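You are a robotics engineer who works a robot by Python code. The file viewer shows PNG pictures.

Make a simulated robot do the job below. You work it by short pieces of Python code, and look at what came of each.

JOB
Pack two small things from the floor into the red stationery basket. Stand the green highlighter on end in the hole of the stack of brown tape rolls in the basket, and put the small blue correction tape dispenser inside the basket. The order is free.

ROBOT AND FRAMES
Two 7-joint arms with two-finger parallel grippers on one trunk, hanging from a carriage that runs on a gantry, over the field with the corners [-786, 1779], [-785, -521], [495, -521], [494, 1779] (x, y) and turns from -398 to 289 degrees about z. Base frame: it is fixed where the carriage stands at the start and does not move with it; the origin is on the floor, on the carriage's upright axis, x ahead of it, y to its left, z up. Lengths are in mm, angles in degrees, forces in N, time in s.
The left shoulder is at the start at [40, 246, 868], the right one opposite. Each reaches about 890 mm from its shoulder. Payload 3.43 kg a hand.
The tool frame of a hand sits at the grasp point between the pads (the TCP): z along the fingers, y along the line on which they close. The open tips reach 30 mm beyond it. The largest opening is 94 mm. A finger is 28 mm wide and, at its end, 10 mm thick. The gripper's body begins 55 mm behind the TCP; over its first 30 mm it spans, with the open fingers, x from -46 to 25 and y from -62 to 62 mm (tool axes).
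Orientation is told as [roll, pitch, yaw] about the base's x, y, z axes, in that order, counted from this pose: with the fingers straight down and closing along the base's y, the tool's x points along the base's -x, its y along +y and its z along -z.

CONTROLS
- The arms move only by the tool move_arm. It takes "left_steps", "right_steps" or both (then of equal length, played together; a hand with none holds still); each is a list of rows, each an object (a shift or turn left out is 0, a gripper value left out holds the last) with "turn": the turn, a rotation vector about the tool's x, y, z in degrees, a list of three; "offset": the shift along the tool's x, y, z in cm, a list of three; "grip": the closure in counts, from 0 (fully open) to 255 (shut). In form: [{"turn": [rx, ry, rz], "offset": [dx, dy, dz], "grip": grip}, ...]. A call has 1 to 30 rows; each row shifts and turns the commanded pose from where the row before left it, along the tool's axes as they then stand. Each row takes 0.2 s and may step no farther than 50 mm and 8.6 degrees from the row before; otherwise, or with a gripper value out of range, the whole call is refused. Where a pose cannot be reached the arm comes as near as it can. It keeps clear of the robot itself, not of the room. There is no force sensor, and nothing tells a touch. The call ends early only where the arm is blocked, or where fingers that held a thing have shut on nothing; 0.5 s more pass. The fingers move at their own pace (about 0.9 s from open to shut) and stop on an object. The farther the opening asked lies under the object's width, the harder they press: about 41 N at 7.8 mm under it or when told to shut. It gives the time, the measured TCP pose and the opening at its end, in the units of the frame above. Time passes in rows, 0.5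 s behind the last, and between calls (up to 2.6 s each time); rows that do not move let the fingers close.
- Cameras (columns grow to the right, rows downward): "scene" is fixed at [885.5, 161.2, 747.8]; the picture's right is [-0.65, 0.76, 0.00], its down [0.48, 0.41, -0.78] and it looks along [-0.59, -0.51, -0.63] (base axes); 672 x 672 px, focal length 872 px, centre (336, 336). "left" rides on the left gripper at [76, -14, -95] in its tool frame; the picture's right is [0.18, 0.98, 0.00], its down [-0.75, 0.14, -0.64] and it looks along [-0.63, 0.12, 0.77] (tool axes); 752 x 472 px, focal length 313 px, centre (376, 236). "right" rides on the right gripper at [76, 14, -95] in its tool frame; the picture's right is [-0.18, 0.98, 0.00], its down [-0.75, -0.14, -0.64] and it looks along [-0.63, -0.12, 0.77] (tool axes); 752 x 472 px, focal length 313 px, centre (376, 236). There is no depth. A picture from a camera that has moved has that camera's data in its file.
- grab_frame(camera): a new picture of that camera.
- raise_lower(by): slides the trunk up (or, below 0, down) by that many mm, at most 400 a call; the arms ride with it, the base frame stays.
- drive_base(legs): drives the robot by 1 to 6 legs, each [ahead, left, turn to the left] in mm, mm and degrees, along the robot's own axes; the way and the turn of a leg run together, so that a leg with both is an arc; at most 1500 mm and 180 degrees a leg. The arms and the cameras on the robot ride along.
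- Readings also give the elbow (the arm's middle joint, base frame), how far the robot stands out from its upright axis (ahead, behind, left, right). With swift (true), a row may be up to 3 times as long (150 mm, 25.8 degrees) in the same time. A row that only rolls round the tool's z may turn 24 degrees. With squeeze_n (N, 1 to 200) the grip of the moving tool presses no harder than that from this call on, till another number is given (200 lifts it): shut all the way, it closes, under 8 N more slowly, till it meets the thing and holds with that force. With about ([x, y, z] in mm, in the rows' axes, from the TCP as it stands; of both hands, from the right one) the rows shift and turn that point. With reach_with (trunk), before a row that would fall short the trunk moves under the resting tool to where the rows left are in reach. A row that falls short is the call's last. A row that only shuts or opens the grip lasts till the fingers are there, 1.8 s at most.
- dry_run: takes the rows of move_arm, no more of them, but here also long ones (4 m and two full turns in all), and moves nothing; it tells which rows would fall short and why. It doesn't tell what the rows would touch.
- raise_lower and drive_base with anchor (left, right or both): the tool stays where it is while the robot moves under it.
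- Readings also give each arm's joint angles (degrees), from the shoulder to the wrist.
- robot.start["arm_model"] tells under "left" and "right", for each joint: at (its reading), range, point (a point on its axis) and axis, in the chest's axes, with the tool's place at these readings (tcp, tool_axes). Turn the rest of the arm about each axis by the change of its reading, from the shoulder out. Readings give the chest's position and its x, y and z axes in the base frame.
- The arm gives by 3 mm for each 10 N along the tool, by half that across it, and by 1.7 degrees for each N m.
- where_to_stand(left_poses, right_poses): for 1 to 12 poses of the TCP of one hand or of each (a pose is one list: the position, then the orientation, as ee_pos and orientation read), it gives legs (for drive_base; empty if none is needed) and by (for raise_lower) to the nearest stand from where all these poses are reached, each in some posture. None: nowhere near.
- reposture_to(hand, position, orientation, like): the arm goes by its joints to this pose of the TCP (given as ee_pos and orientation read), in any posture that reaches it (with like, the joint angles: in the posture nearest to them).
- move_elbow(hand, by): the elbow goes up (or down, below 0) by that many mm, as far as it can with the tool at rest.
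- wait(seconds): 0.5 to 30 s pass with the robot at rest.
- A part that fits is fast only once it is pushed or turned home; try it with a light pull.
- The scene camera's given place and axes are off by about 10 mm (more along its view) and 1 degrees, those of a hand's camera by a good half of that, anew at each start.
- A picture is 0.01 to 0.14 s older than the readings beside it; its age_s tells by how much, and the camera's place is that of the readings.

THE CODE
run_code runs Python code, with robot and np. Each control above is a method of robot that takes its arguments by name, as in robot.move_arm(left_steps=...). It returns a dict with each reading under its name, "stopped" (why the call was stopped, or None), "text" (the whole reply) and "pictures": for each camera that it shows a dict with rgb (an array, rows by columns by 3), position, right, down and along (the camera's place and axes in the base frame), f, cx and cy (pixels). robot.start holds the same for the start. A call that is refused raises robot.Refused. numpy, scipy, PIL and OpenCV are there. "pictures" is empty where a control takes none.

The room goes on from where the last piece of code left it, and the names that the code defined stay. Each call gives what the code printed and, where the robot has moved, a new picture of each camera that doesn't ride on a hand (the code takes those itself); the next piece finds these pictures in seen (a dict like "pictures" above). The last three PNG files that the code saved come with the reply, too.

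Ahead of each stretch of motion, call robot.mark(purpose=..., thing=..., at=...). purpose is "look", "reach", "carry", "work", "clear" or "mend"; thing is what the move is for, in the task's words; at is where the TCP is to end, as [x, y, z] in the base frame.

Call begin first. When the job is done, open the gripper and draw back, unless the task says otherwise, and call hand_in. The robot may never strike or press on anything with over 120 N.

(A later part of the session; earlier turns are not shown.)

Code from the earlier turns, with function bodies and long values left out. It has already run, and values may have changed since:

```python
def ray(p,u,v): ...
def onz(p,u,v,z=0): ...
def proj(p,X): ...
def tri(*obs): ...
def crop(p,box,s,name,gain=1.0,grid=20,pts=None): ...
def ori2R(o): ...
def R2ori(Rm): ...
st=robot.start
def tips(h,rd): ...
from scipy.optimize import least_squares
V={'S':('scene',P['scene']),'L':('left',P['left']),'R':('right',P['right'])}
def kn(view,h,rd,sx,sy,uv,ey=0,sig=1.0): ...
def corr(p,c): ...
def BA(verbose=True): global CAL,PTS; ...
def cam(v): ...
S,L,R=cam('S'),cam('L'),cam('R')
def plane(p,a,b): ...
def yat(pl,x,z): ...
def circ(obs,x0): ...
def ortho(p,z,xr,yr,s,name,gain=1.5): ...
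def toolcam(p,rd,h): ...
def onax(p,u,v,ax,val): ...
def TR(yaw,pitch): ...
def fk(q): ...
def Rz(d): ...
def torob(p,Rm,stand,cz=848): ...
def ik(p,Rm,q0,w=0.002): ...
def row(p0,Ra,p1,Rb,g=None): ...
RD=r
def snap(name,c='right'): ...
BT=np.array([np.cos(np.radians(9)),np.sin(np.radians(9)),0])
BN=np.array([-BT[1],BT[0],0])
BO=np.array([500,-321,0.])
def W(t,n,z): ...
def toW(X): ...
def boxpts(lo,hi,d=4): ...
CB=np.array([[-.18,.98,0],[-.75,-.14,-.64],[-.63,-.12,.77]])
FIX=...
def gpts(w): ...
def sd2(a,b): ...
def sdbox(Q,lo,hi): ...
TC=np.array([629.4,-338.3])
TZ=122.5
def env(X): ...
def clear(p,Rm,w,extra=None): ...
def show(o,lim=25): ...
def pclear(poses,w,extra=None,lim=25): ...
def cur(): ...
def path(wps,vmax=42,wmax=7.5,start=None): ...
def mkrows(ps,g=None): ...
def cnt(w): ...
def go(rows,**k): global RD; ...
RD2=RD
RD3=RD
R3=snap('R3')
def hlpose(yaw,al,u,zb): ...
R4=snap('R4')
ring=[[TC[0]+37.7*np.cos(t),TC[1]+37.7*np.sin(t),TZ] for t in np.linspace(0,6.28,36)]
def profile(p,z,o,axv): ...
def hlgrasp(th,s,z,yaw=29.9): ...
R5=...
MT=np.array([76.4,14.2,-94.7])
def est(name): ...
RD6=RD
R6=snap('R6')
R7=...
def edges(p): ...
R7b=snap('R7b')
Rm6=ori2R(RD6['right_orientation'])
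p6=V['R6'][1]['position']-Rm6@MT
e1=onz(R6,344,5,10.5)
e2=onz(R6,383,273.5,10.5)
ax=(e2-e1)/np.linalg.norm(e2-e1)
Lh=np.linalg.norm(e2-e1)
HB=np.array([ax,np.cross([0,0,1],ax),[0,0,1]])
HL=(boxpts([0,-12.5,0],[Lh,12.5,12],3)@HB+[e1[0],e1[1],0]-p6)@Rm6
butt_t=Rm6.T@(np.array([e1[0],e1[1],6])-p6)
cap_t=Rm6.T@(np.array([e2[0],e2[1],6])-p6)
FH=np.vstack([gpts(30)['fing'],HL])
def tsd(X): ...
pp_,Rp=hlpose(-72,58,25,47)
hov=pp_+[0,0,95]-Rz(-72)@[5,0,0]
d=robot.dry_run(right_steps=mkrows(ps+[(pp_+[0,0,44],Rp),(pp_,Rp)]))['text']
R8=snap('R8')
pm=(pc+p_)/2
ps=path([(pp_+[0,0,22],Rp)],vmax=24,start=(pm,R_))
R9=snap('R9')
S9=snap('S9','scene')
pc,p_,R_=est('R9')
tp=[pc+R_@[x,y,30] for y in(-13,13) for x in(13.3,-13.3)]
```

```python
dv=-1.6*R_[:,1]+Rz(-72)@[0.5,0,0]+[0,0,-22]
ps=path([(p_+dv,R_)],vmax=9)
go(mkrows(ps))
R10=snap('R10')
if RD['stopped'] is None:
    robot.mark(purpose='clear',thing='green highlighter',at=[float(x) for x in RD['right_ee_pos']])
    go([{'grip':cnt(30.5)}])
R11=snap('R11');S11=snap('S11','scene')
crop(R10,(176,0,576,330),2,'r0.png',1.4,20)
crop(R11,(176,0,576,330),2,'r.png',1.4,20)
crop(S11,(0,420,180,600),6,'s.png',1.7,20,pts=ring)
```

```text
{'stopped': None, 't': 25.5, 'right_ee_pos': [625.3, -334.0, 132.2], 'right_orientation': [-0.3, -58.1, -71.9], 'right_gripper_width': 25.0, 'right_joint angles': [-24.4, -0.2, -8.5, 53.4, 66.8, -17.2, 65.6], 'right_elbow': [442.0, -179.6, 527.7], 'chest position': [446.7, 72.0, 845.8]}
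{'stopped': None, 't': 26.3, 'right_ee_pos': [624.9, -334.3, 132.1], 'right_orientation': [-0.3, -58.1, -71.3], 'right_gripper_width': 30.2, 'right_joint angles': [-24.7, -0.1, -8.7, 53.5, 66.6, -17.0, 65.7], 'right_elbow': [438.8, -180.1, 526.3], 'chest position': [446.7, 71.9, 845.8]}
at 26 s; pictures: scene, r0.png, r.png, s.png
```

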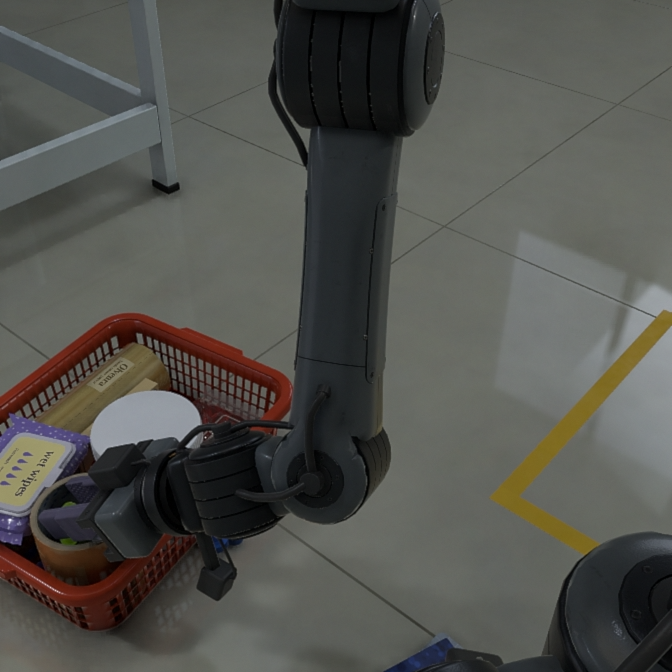

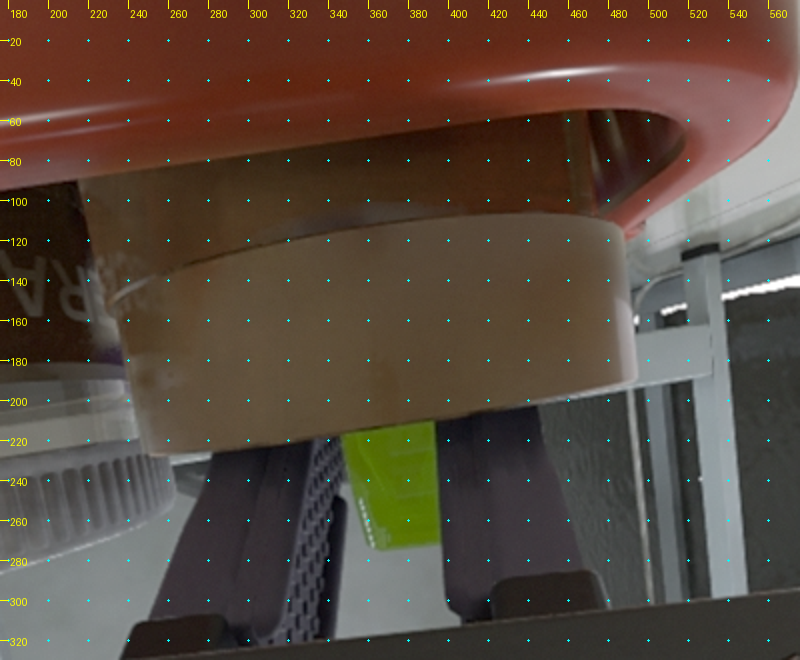

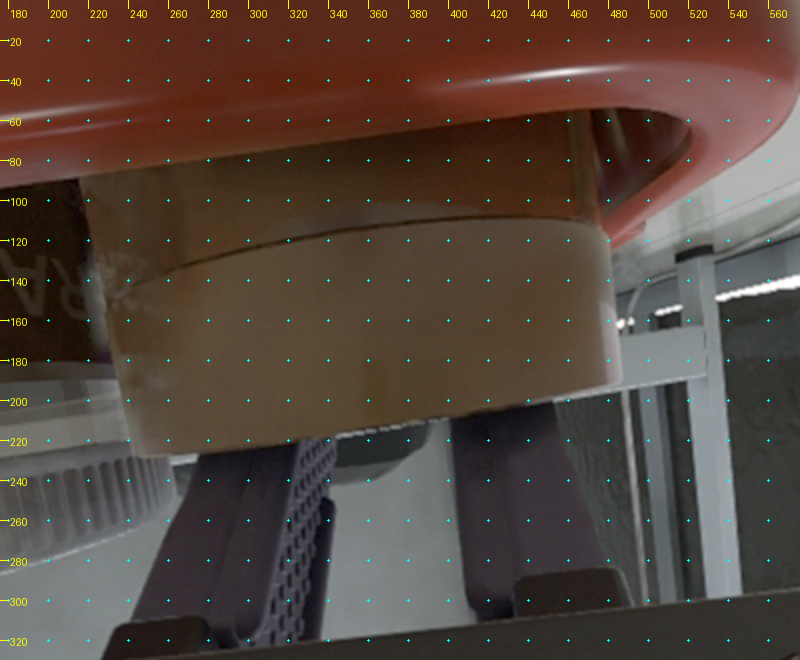

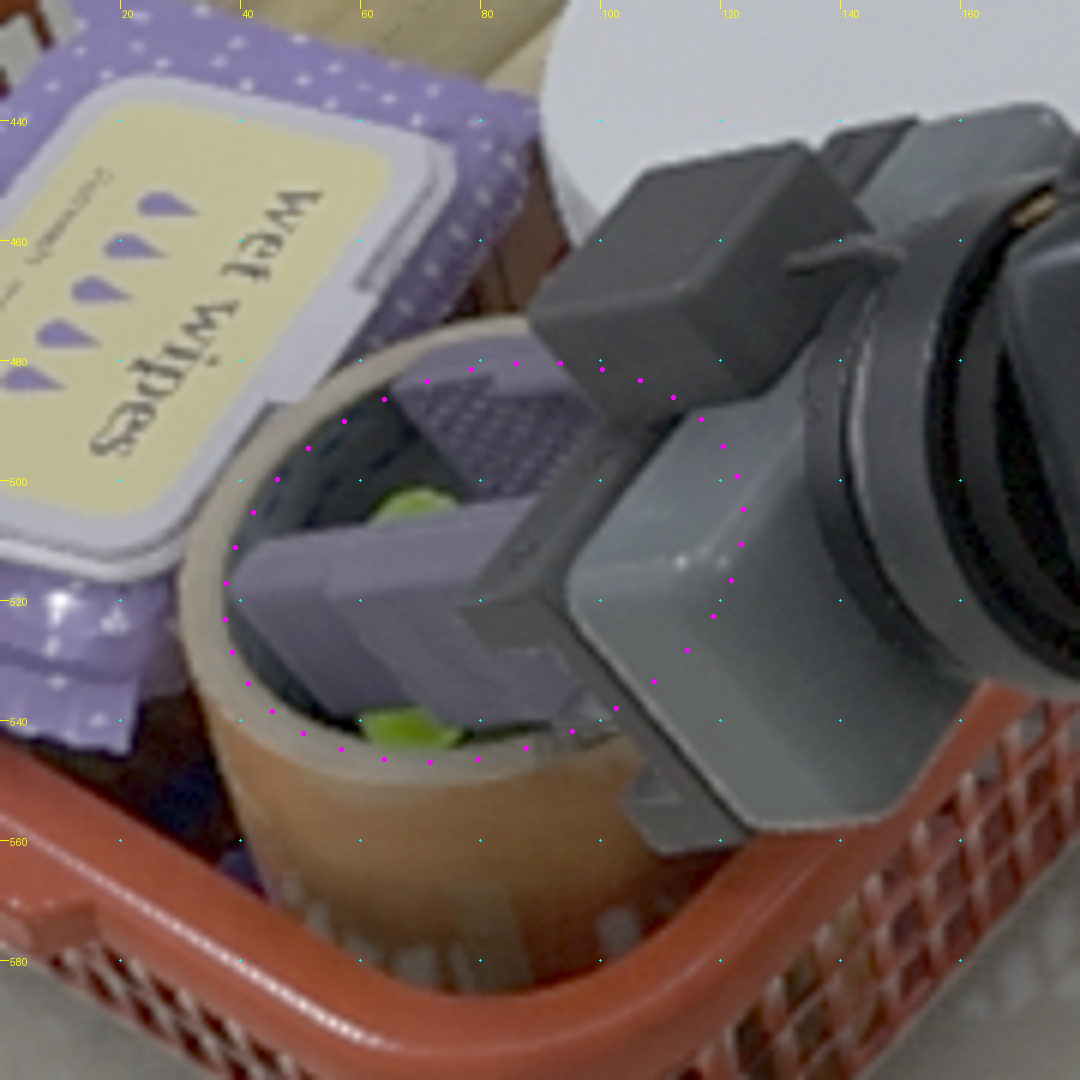

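```python
crop(R6,(205,55,335,220),8,'r6.png',1.9,10)
crop(R3,(215,55,345,200),8,'r3.png',1.9,10)
crop(L,(140,140,200,200),18,'l.png',1.9,5)
```

```text
at 26 s; pictures: r6.png, r3.png, l.png
```

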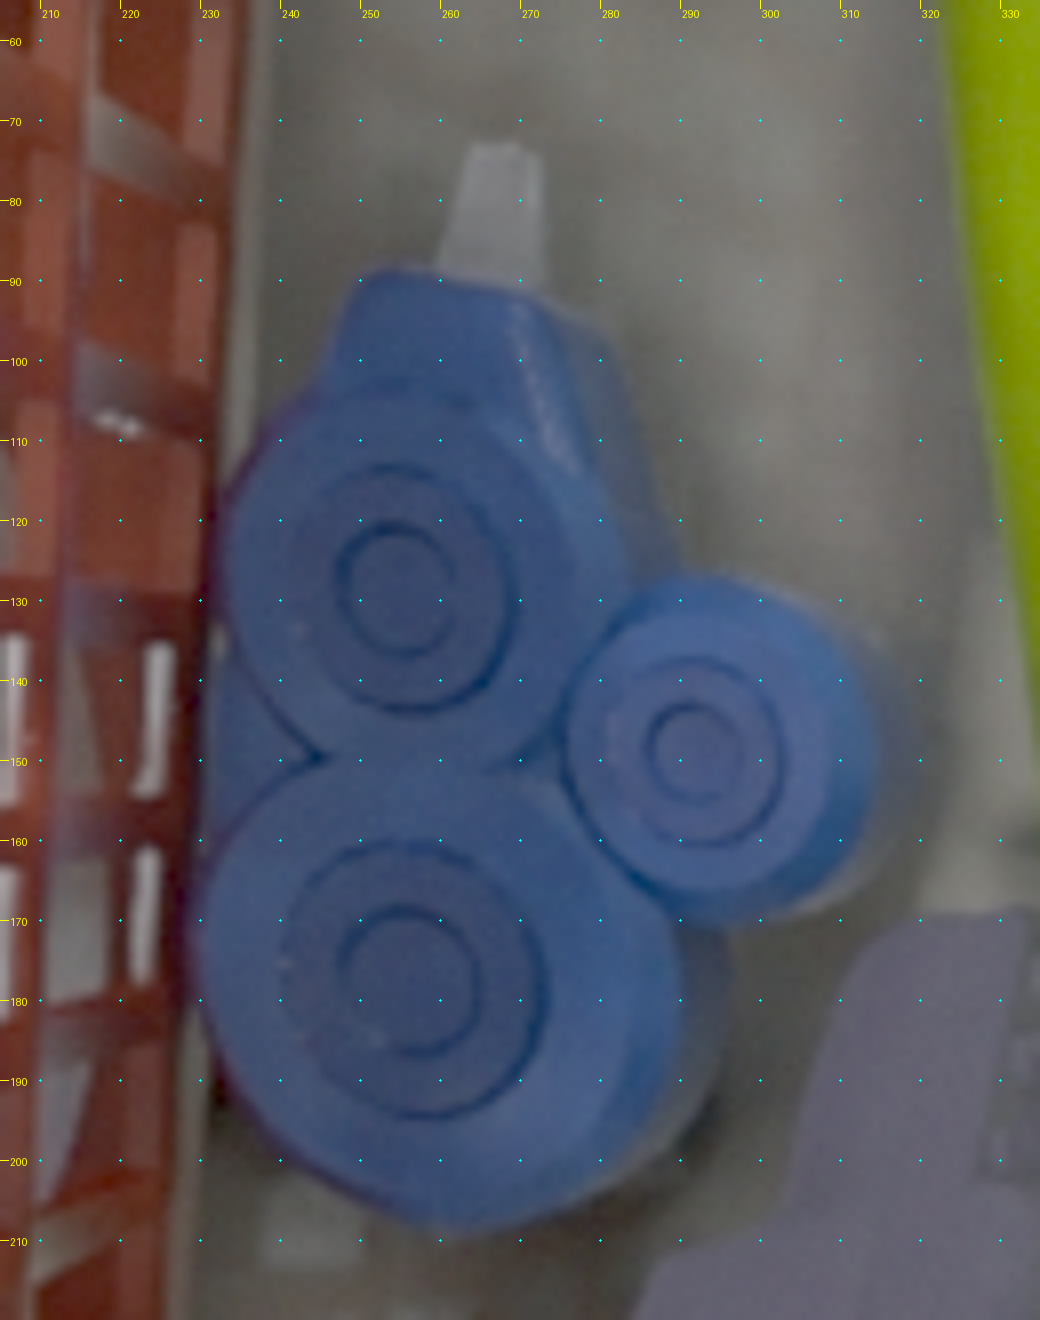

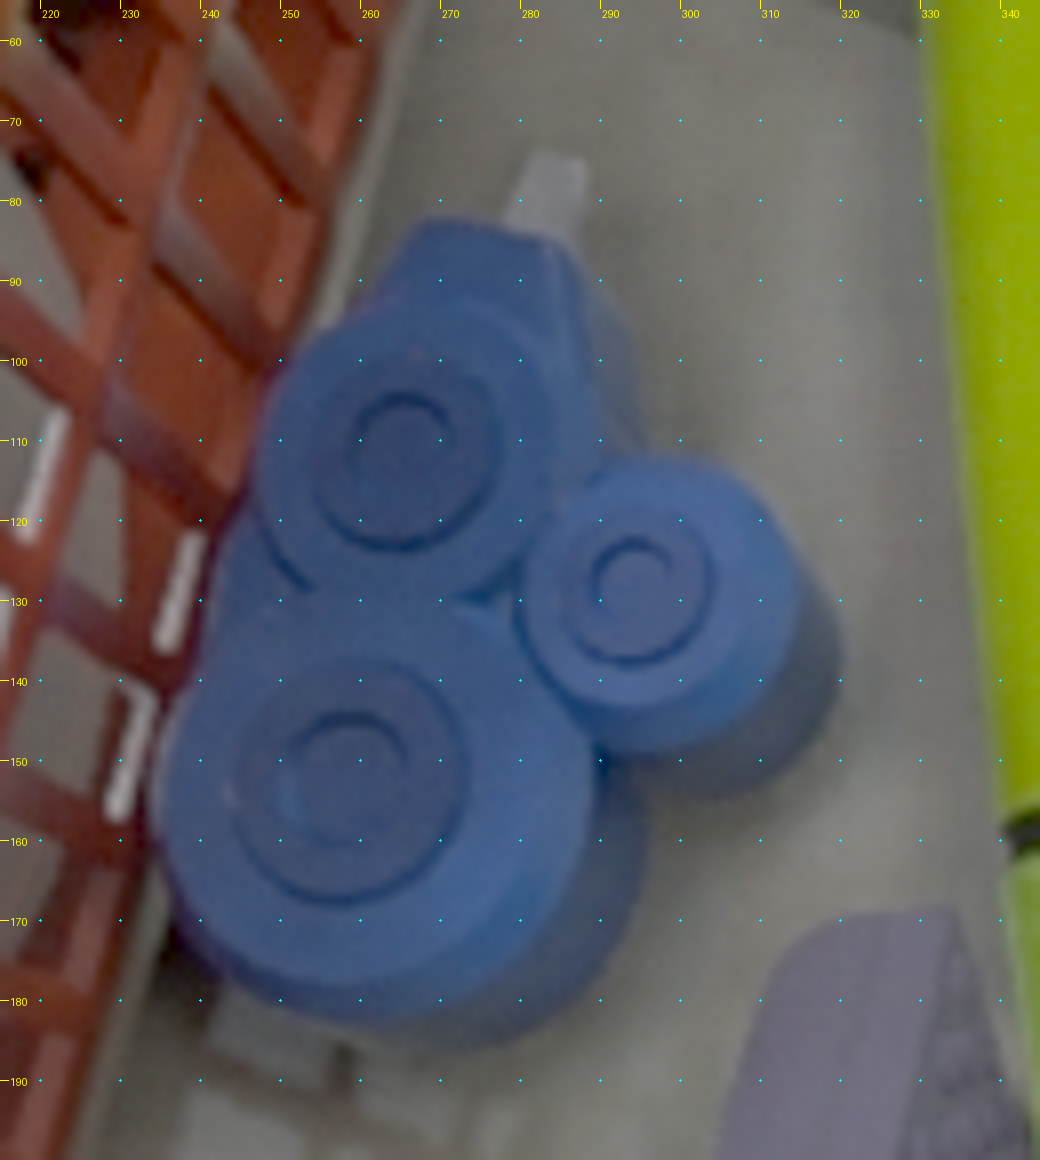

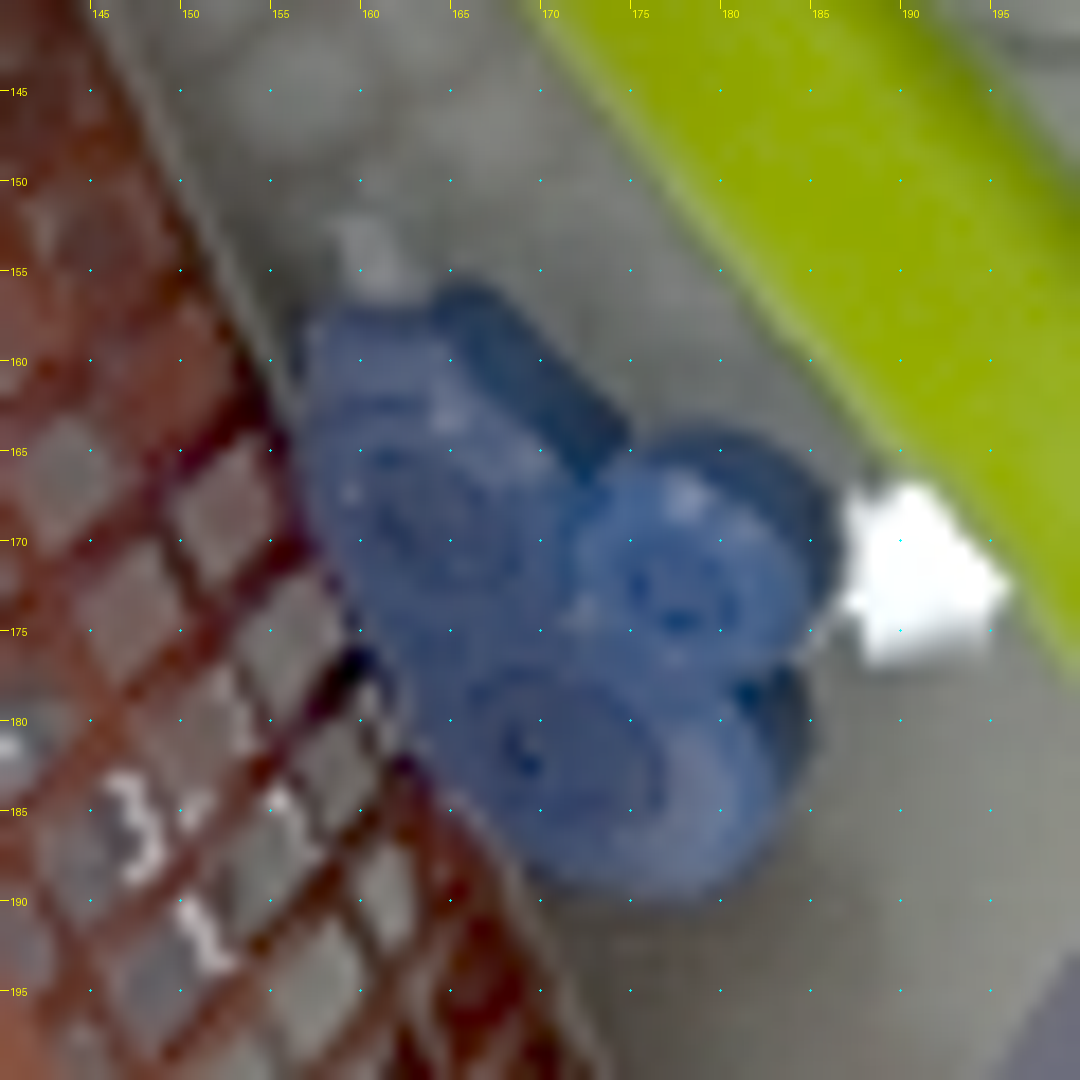

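```python
FIX['cam']=boxpts([-19,-19,-30],[19,19,5])@CB+[76,14,-95]
def dgrasp(be,t,n,z,yaw=-81):
    Rm=TR(yaw,-be);return W(t,n,z)-Rm@[13.5,0,30],Rm
pd,Rd=dgrasp(25,7.3,28.5,0.2)
print(pd,show(clear(pd,Rd,70)))
p_,R_=cur()
out=(np.array([600,-275,172.]),TR(-74,-50))
ps=path([(p_+[0,0,30],R_),out],vmax=26)
pre=pd-Rd[:,2]*32+BN*8
ps2=path([(W(40,95,125),TR(-79,-33)),(pre,Rd)],start=out,vmax=34)
print(len(ps),pclear(ps[1:],30),[np.round(p-p_).tolist() for p,_ in ps]);print(len(ps2),pclear(ps2,70))
d=robot.dry_run(right_steps=mkrows(ps+ps2[1:]+[(pd,Rd)]))['text'];print(d)
if 'every row' in d:
    robot.mark(purpose='clear',thing='green highlighter',at=[float(x) for x in out[0]])
    go(mkrows(ps))
    S12=snap('S12','scene');crop(S12,(0,420,180,600),6,'s.png',1.7,20,pts=ring)
    R12=snap('R12');crop(R12,(176,0,576,330),2,'r.png',1.4,20)
```

```text
[ 502.68238073 -291.27097687   33.09458014] {'fing-floor': -0.0, 'fing-wall': 1.8, 'fing-jar': 2.3, 'bump-rim': 4.7, 'bump-jar': 7.6, 'rail-rim': 8.1, 'fing-rim': 11.2, 'fing-bag': 11.6, 'bump-wall': 14.7, 'rail-wall': 18.6, 'body-rim': 20.9}
7 {'fing-tape': 3.7, 'fing-jar': 16.7, 'fing-wipes': 20.9} [[0.0, 0.0, 0.0], [0.0, 0.0, 8.0], [0.0, 0.0, 28.0], [-3.0, 7.0, 35.0], [-13.0, 31.0, 39.0], [-22.0, 52.0, 40.0], [-25.0, 59.0, 40.0]]
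8 {'fing-jar': 18.1, 'fing-rim': 18.5, 'fing-wall': 19.4, 'fing-tape': 24.9}
every row is in reach
{'stopped': None, 't': 29.5, 'right_ee_pos': [600.5, -272.1, 173.2], 'right_orientation': [0.0, -50.1, -74.4], 'right_gripper_width': 30.2, 'right_joint angles': [-35.1, -2.8, -12.9, 76.4, 71.0, -25.1, 55.7], 'right_elbow': [377.6, -179.2, 552.6], 'chest position': [447.0, 71.9, 846.1]}
at 29 s; pictures: scene, s.png, r.png
```

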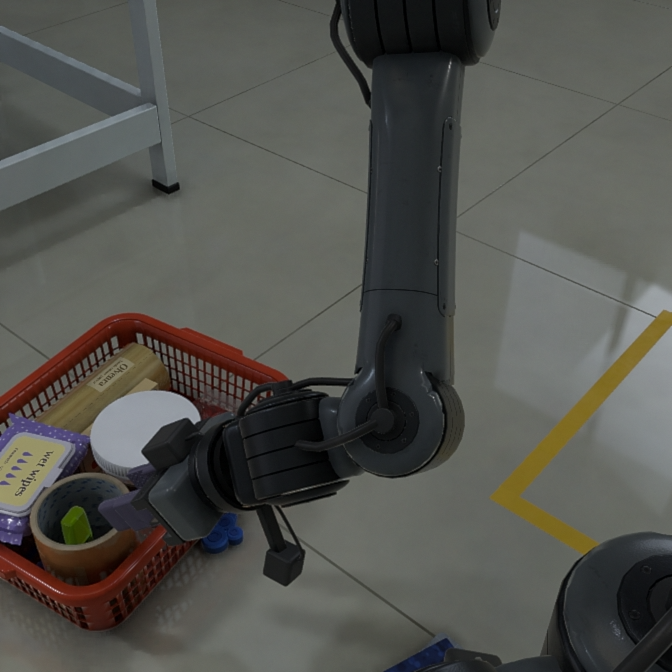

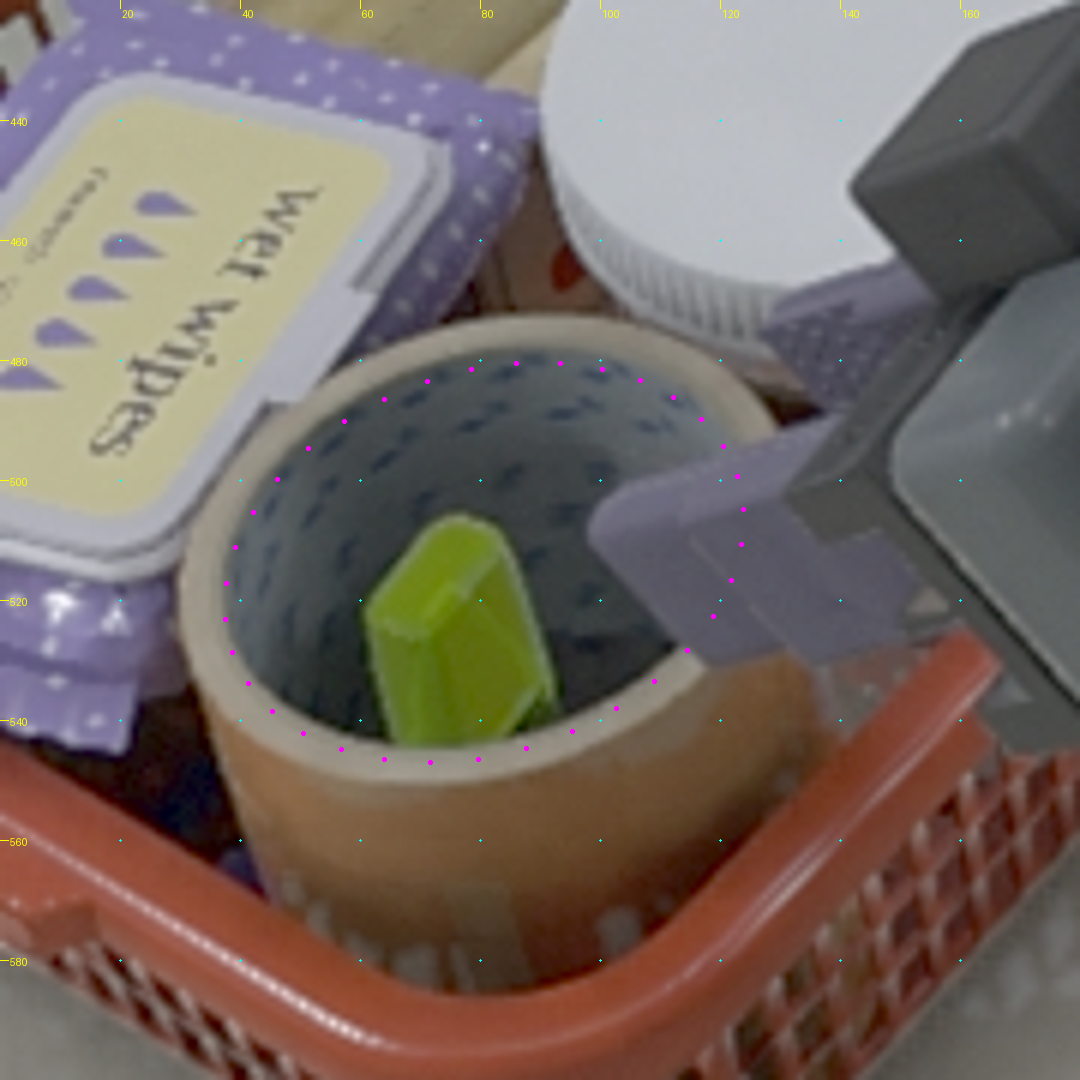

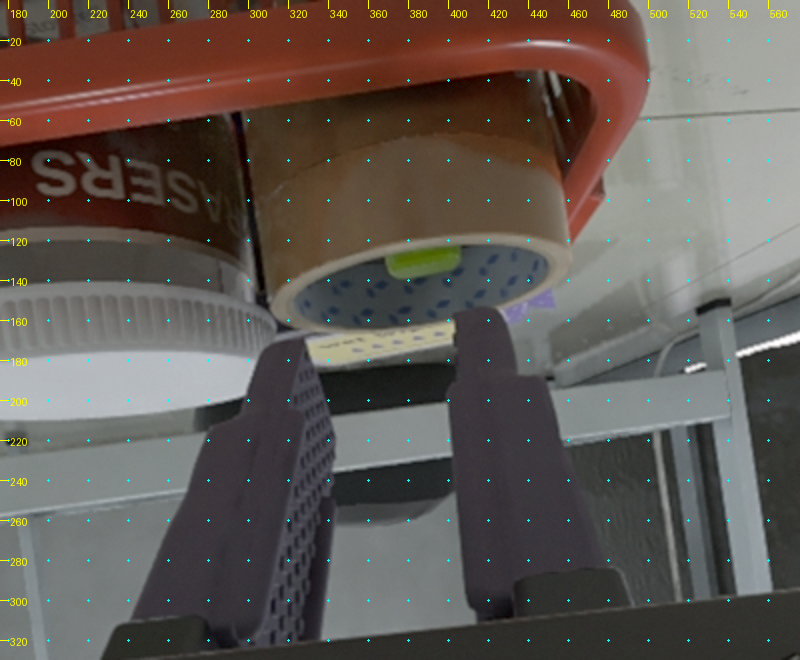

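```python
S13=snap('S13','scene');R13=snap('R13')
print(tri((S12,72.5,515.5),(R12,388,133)))
X=tri((S12,72.5,515.5),(R12,388,133))[0]
for z in(110,X[2]):
    for uv in((61,521.5),(83.5,510),(70.5,526)):
        T=onz(S12,*uv,z);print(z,T.round(1),proj(S12,T-[0,0,30]).round(1))
crop(S13,(20,465,140,585),10,'s.png',1.7,10)
crop(R13,(290,90,480,190),6,'r.png',1.4,10,pts=ring)
```

```text
(array([ 630.6, -352.9,  109.2]), [array([ 0.3, -1. ]), array([ 1. , -1.1])])
110 [ 642.6 -353.8  110. ] [ 67.3 542.2]
110 [ 621.3 -349.1  110. ] [ 89.2 530.7]
110 [ 640.2 -343.1  110. ] [ 76.6 546.7]
109.2 [ 642.4 -354.4  109.2] [ 67.3 542.2]
109.2 [ 621.  -349.8  109.2] [ 89.2 530.7]
109.2 [ 639.9 -343.7  109.2] [ 76.6 546.7]
at 29 s; pictures: s.png, r.png
```

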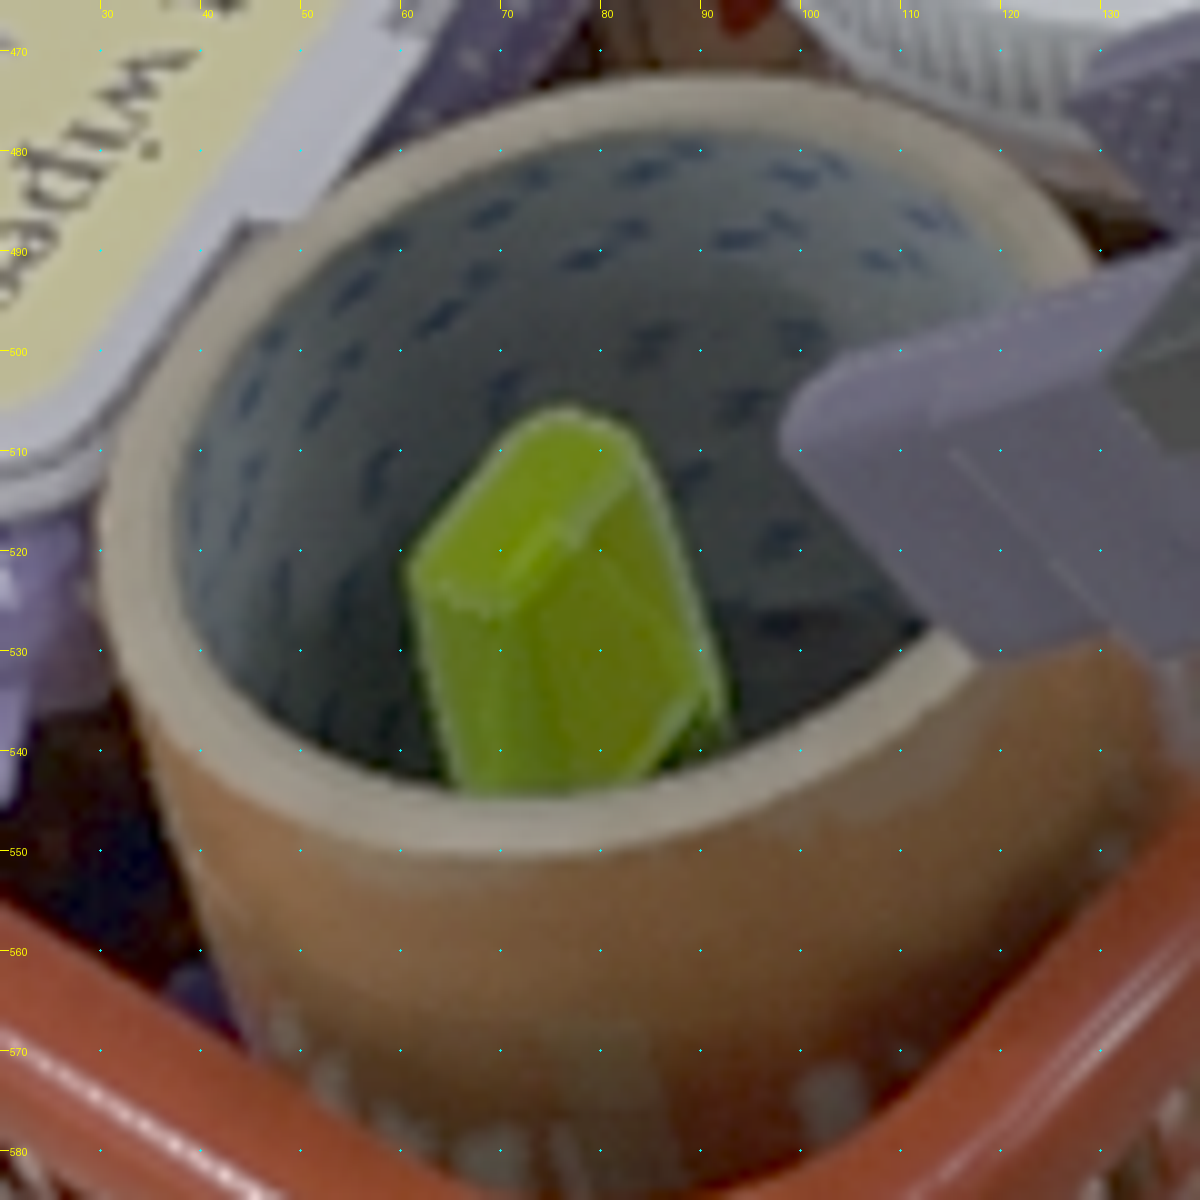

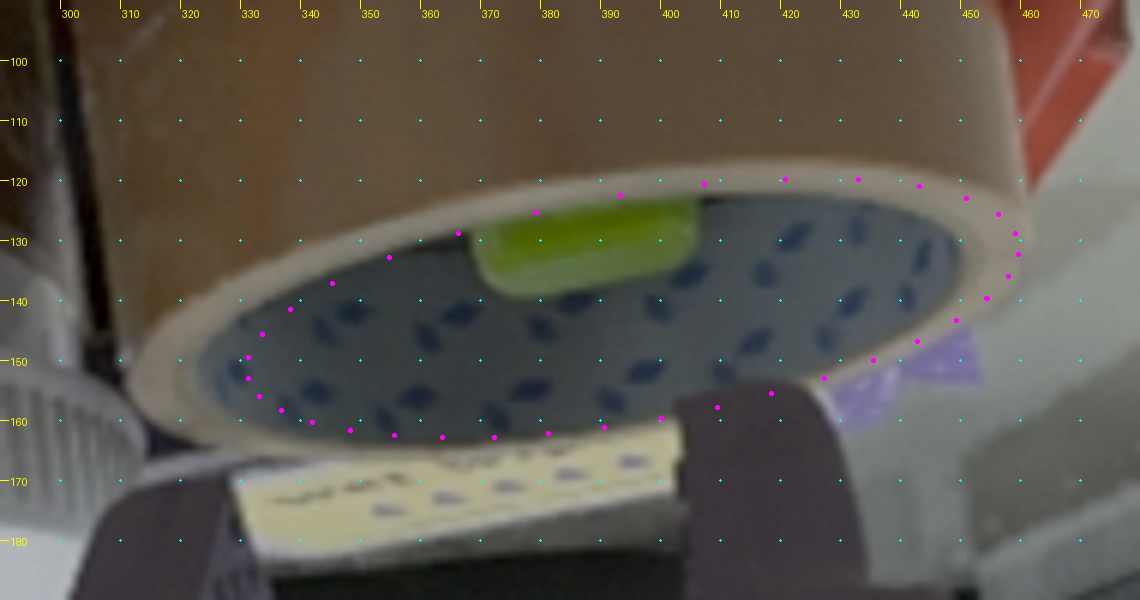

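```python
pd,Rd=dgrasp(27,7.3,28.3,0.2);print(pd,show(clear(pd,Rd,70)))
pre=pd-Rd[:,2]*22+BN*6
ps2=path([(W(36,88,115),TR(-79,-34)),(pre,Rd)],vmax=32)
d=robot.dry_run(right_steps=mkrows(ps2+[(pd,Rd)]))['text'];print(len(ps2),pclear(ps2,70),d)
if 'every row' in d:
    robot.mark(purpose='reach',thing='small blue correction tape dispenser',at=[float(x) for x in pd.round()])
    go(mkrows(ps2,cnt(70)));print(pre)
    RD14=RD;R14=snap('R14');print(est('R14')[0]);S14=snap('S14','scene')
    crop(R14,(176,60,576,330),4,'r.png',1.6,20)
    crop(S14,(140,440,320,600),7,'s.png',1.6,20)
```

```text
[ 502.53412244 -290.33491086   33.05906747] {'fing-floor': -0.0, 'fing-wall': 1.9, 'fing-jar': 2.5, 'bump-rim': 6.4, 'rail-rim': 11.1, 'bump-jar': 11.2, 'fing-bag': 11.8, 'fing-rim': 13.5, 'bump-wall': 16.4, 'rail-wall': 21.6, 'body-rim': 23.5}
9 {'fing-wall': 15.2, 'fing-jar': 17.6, 'fing-rim': 18.8, 'fing-floor': 19.6} every row is in reach
{'stopped': None, 't': 31.6, 'right_ee_pos': [500.2, -275.9, 51.4], 'right_orientation': [0.0, -27.0, -81.1], 'right_gripper_width': 70.1, 'right_joint angles': [-36.4, -0.6, -3.5, 59.1, 32.2, -23.6, 85.8], 'right_elbow': [380.9, -198.3, 556.6], 'chest position': [446.7, 72.0, 846.0]}
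[ 500.03308091 -274.54395611   52.661211  ]
[ 500.15400254 -275.52543913   50.60655634]
at 32 s; pictures: scene, r.png, s.png
```

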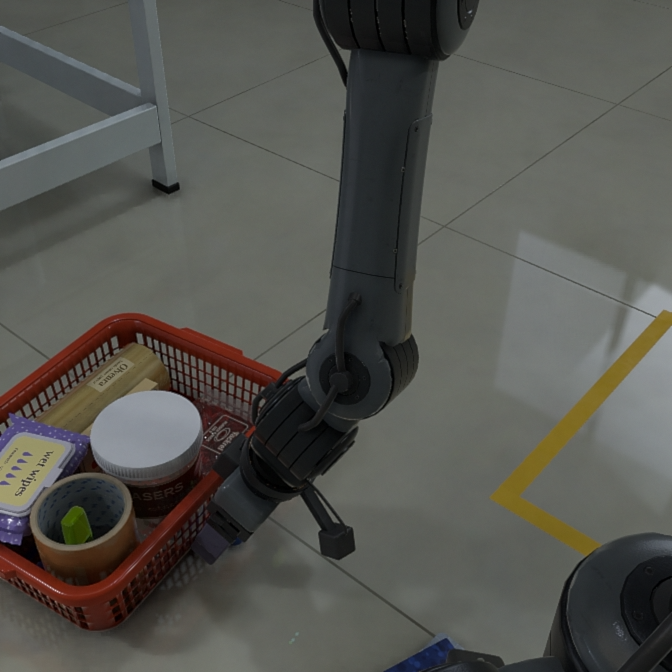

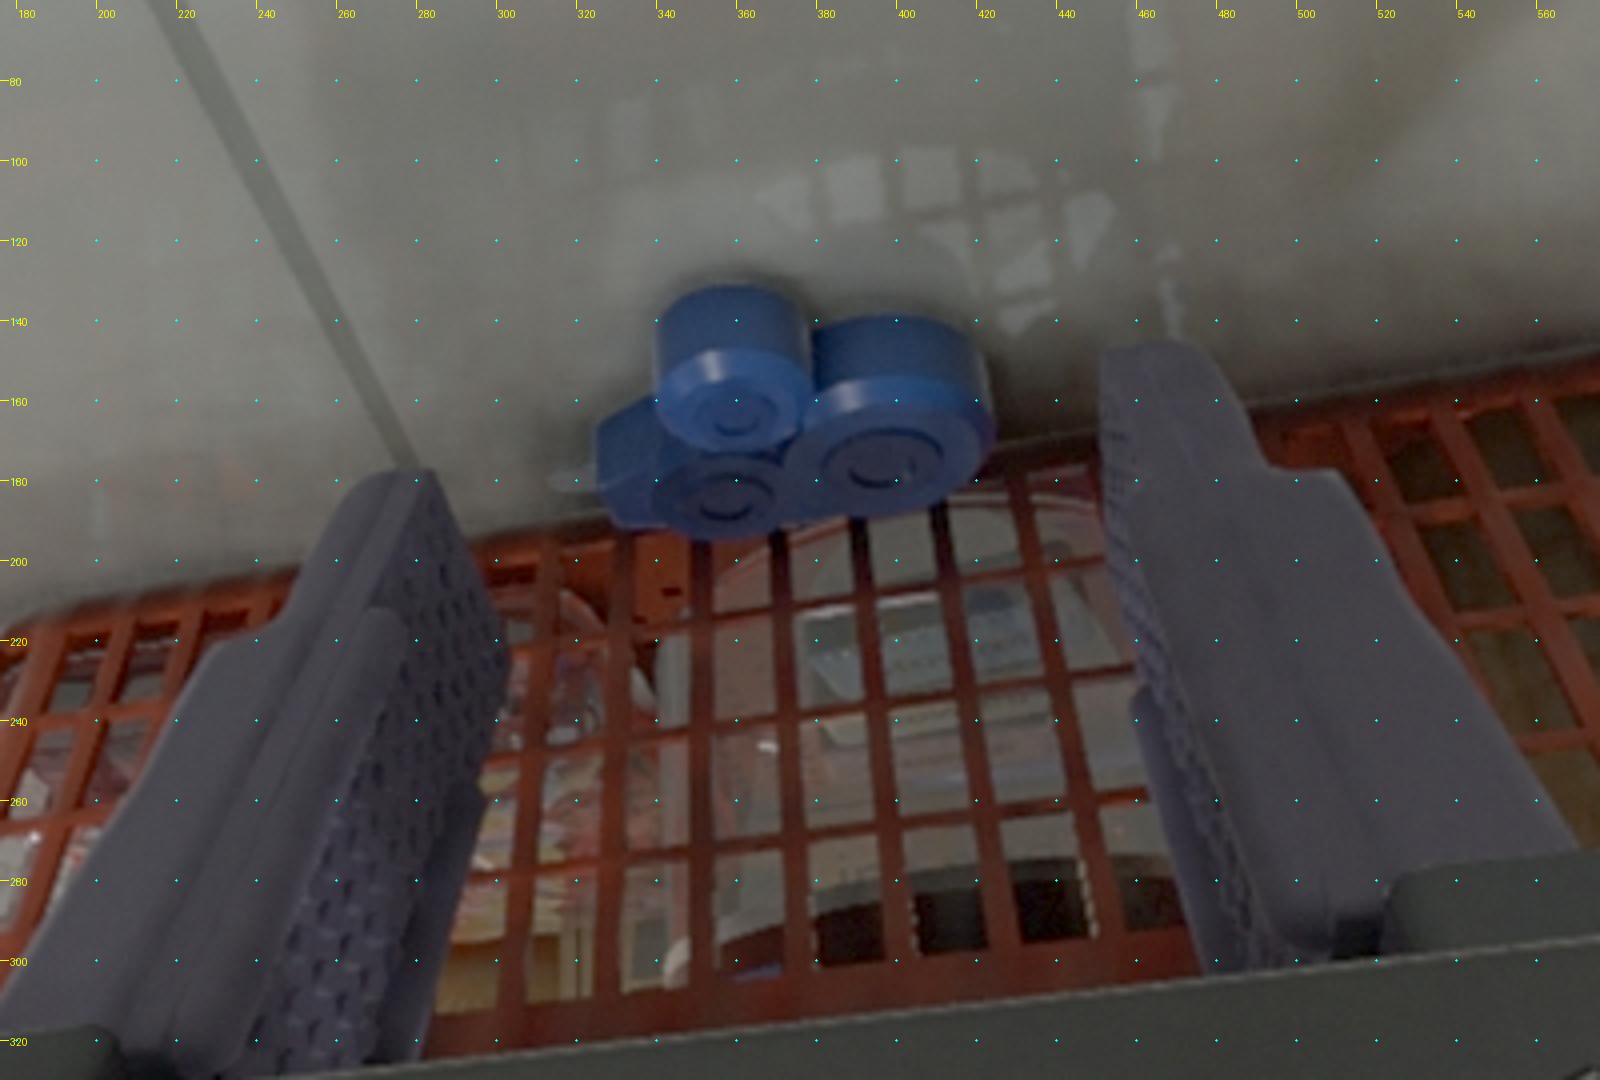

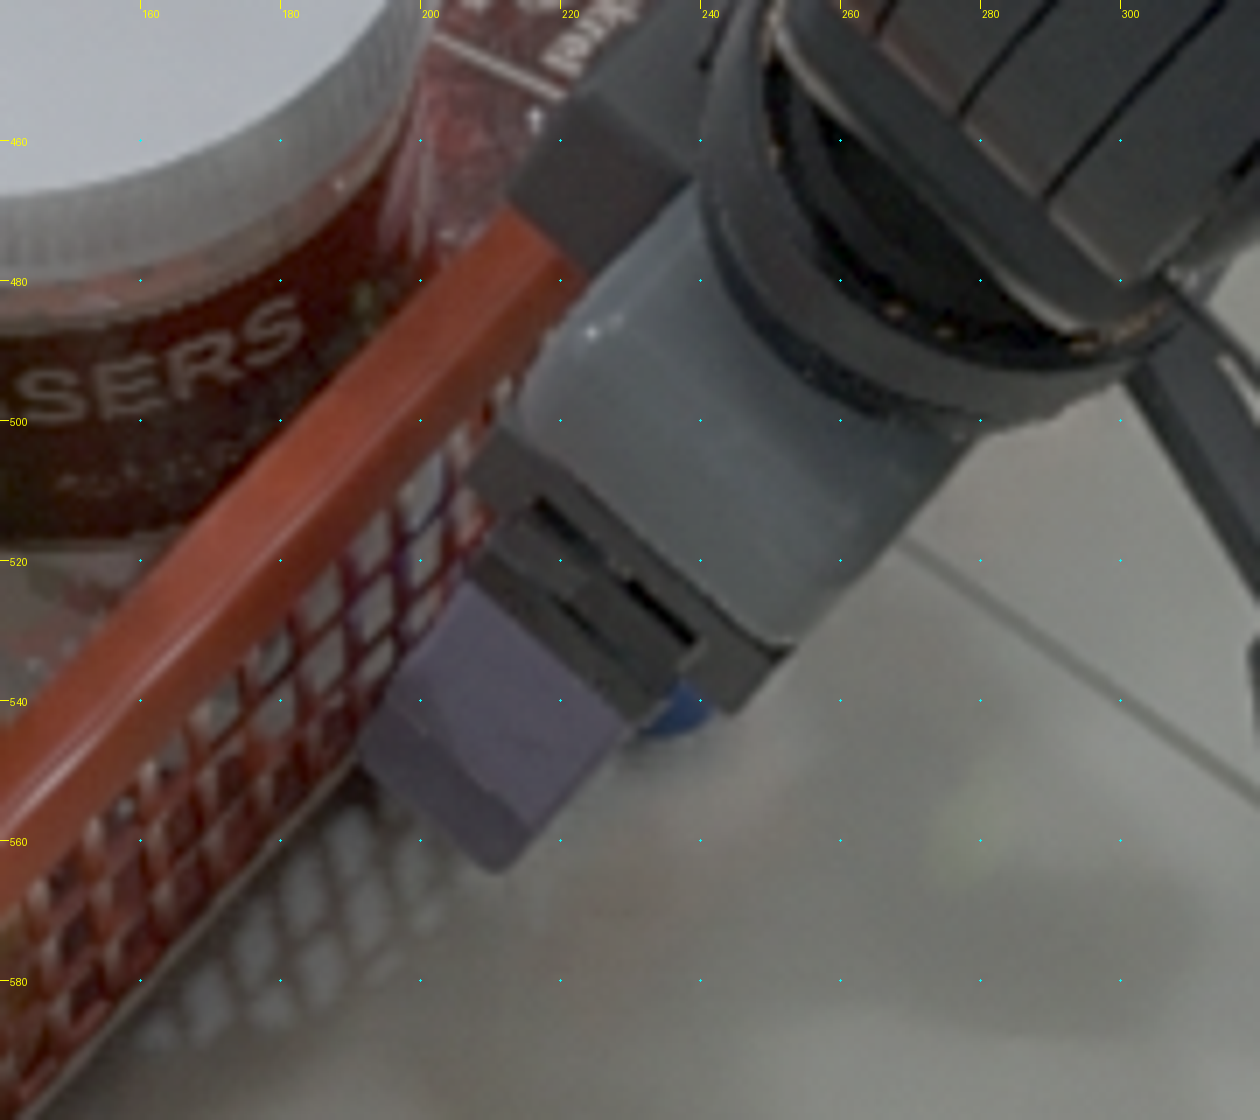

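```python
RT=toolcam(R,st,'right')   # camera in the tool frame, calibrated on the fingertips
def camat(p,Rm,rgb=None):
    q=dict(RT);q['position']=p+Rm@RT['position']
    for k in('right','down','along'):q[k]=Rm@RT[k]
    q['rgb']=rgb;return q
views={'R3':RD3,'R6':RD6,'R14':RD14,'R2':RD2}
base={}
for k,rd in views.items():
    Rm=ori2R(rd['right_orientation']);base[k]=((np.array(rd['right_ee_pos'])+V[k][1]['position']-Rm@MT)/2,Rm)
ob={'small':[('R3',294.5,128.5),('R6',292,149),('R14',361,162.8),('R2',310,134),('S',234.3,532.3),('L',177.8,172)],
'mid':[('R3',265.7,111.5),('R6',255.3,128.8),('R14',357.8,184.3),('R2',287.3,121),('S',224,522.3),('L',164,169)],
'big':[('R3',258.7,152.5),('R6',256.8,177.5),('R14',396.5,175.3),('R2',282.3,152.5),('S',214.5,537),('L',171.5,182.3)],
'tip':[('R3',284.7,74.3),('R6',268,73),('R14',312.5,180.3),('R2',302,92.3)]}
vs=list(views);ns=list(ob)
def cams_(x):
    c={k:camat(base[k][0]+x[3*i:3*i+3],base[k][1],V[k][1]['rgb']) for i,k in enumerate(vs)};c['S']=S;c['L']=L;return c
def res(x):
    c=cams_(x);r=list(x[:12]/0.8)
    for j,n in enumerate(ns):
        for v,u,w in ob[n]: r+=list((proj(c[v],x[12+3*j:15+3*j])-[u,w])/(1.5 if v in'SL' else .5))
    return r
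s=least_squares(res,np.concatenate([np.zeros(12),np.tile([500,-300,10],4)]))
print(s.x[:12].reshape(4,3).round(1));DP=s.x[12:].reshape(4,3);print(toW(DP).round(1),np.abs(s.fun).max())
C=cams_(s.x);c14=C['R14'];p14=base['R14'][0]+s.x[6:9];R14m=base['R14'][1];print(p14,'corner',toW(p14+R14m@[13.3,0,30]).round(1),toW(p14+R14m@[-13.3,0,30]).round(1))
print('wall base',[toW(onz(c14,u,v,0)).round(1) for u,v in((180,215),(300,193.5),(440,170),(570,150))])
print('wall base R6',[toW(onz(C['R6'],u,v,0)).round(1) for u,v in((235.5,60),(225,218))])
print('small base',toW(onz(c14,358,131,0)).round(1),'big base',toW(onz(c14,398,138.5,0)).round(1))
print('big end',toW(onz(C['R6'],259,209.5,9.5)).round(1))
crop(c14,(176,60,576,330),4,'r.png',1.6,20,pts=list(DP)+[p14+R14m@[x,y,30] for x in(13.3,-13.3) for y in(35,-35)]+[W(t,0,0) for t in range(-60,90,10)])
```

```text
[[ 0.4 -0.8  0.8]
 [-0.2 -1.   0.5]
 [ 0.9 -0.2 -0.6]
 [-0.2  0.1  0.2]]
[[  4.8  35.4  11.8]
 [ -0.2  19.   11.8]
 [ 19.6  21.8  12.1]
 [-23.1  19.    5. ]] 1.558382442181255
[ 501.11740162 -275.90497656   50.41681832] corner [ 8.2 42.6 17.6] [ 8.1 18.9 29.7]
wall base [array([-116.1,   -1.4,    0. ]), array([-37.6,   1.2,   0. ]), array([42.3,  2.3,  0. ]), array([108.8,   1.5,   0. ])]
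wall base R6 [array([-26.2,   2.1,   0. ]), array([45. ,  2.5,  0. ])]
small base [ 5.9 42.3  0. ] big base [22.6 33.   0. ]
big end [34.2 23.1  9.5]
at 32 s; pictures: r.png
```

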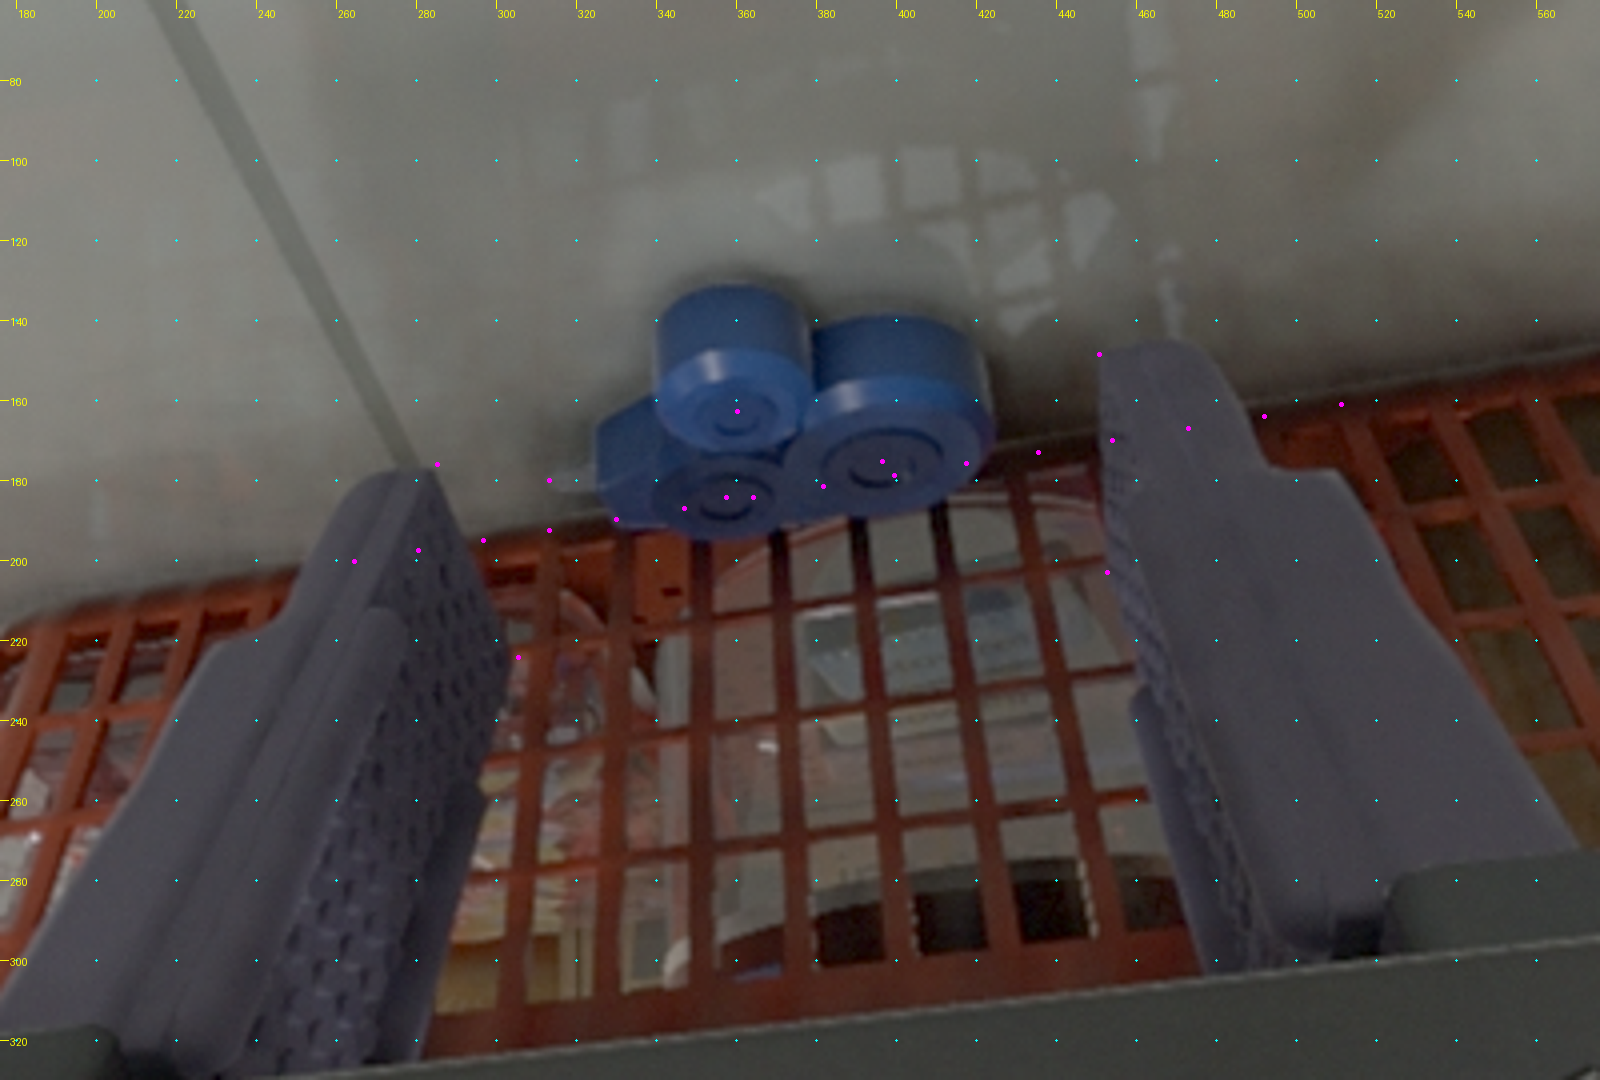

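```python
import matplotlib;matplotlib.use('Agg')
def lineNZ(p,a_,b_,t=10):
    n,c=plane(p,a_,b_);k=np.array([n@BN,n[2]]);cc=c-n@(BO+BT*t);s_=np.linalg.norm(k);return k/s_,cc/s_
def rayNZ(p,u,v):
    o,d=ray(p,u,v);return toW(o),np.array([d@BT,d@BN,d[2]])
for nm,p,uv in [('R10 top',R10,(330,72)),('R10 top',R10,(220,88.5)),('R12 top',R12,(300,53)),('R12 low',R12,(220,16)),('R4 outer',R4,(253,200)),('R4 inner',R4,(224,200)),('R5 outer',R5,(197,160))]:
    o,d=rayNZ(p,*uv)
    print(nm,'z at n=12,16,20,24',[round(o[2]+d[2]*(n-o[1])/d[1],1) for n in(12,16,20,24)],'n at z=85,92',[round(o[1]+d[1]*(z-o[2])/d[2],1) for z in(85,92)])
for be in(23,25):
    pd,Rd=dgrasp(be,5.3,29.4,0.0)
    print(be,[toW(pd+Rd@x).round(1) for x in([-14,0,30],[-22.5,0,-54.5],[-46,0,-57],[-46,0,-100])])
```

```text
Traceback (most recent call last):
  File "code32", line 2, in <module>
    import matplotlib;matplotlib.use('Agg')
    ^^^^^^^^^^^^^^^^^
ModuleNotFoundError: No module named 'matplotlib'
at 32 s; pictures: none, as the robot has not moved
```

```python
def rayNZ(p,u,v):
    o,d=ray(p,u,v);return toW(o),np.array([d@BT,d@BN,d[2]])
for nm,p,uv in [('R10 top',R10,(330,72)),('R10 top',R10,(220,88.5)),('R12 top',R12,(300,53)),('R12 low',R12,(220,16)),('R4 outer',R4,(253,200)),('R4 inner',R4,(224,200)),('R5 outer',R5,(197,160))]:
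    o,d=rayNZ(p,*uv)
    print(nm,'z at n=12,16,20,24',np.round([o[2]+d[2]*(n-o[1])/d[1] for n in(12,16,20,24)],1),'n at z=85,92',np.round([o[1]+d[1]*(z-o[2])/d[2] for z in(85,92)],1))
for be in(23,25):
    pd,Rd=dgrasp(be,5.3,29.4,0.0)
    print(be,[toW(pd+Rd@x).round(1) for x in([-14,0,30],[-22.5,0,-54.5],[-46,0,-57],[-46,0,-100])])
```

```text
R10 top z at n=12,16,20,24 [91.4 93.  94.5 96. ] n at z=85,92 [-4.7 13.5]
R10 top z at n=12,16,20,24 [91.7 93.2 94.7 96.3] n at z=85,92 [-5.6 12.8]
R12 top z at n=12,16,20,24 [90.7 93.2 95.7 98.2] n at z=85,92 [ 3.  14.2]
R12 low z at n=12,16,20,24 [69.4 72.5 75.7 78.8] n at z=85,92 [32.  40.9]
R4 outer z at n=12,16,20,24 [62.4 69.9 77.4 84.9] n at z=85,92 [24.1 27.8]
R4 inner z at n=12,16,20,24 [ 92.   98.3 104.6 110.8] n at z=85,92 [ 7.5 12. ]
R5 outer z at n=12,16,20,24 [61.1 67.2 73.3 79.4] n at z=85,92 [27.7 32.3]
23 [array([ 5.3,  4.1, 10.7]), array([ 5.3, 29.3, 91.8]), array([  5.3,   8.6, 103.3]), array([  5.3,  25.4, 142.9])]
25 [array([ 5.3,  4.5, 11.6]), array([ 5.3, 32.5, 91.8]), array([  5.3,  12.2, 104. ]), array([  5.3,  30.4, 143. ])]
at 32 s; pictures: none, as the robot has not moved
```

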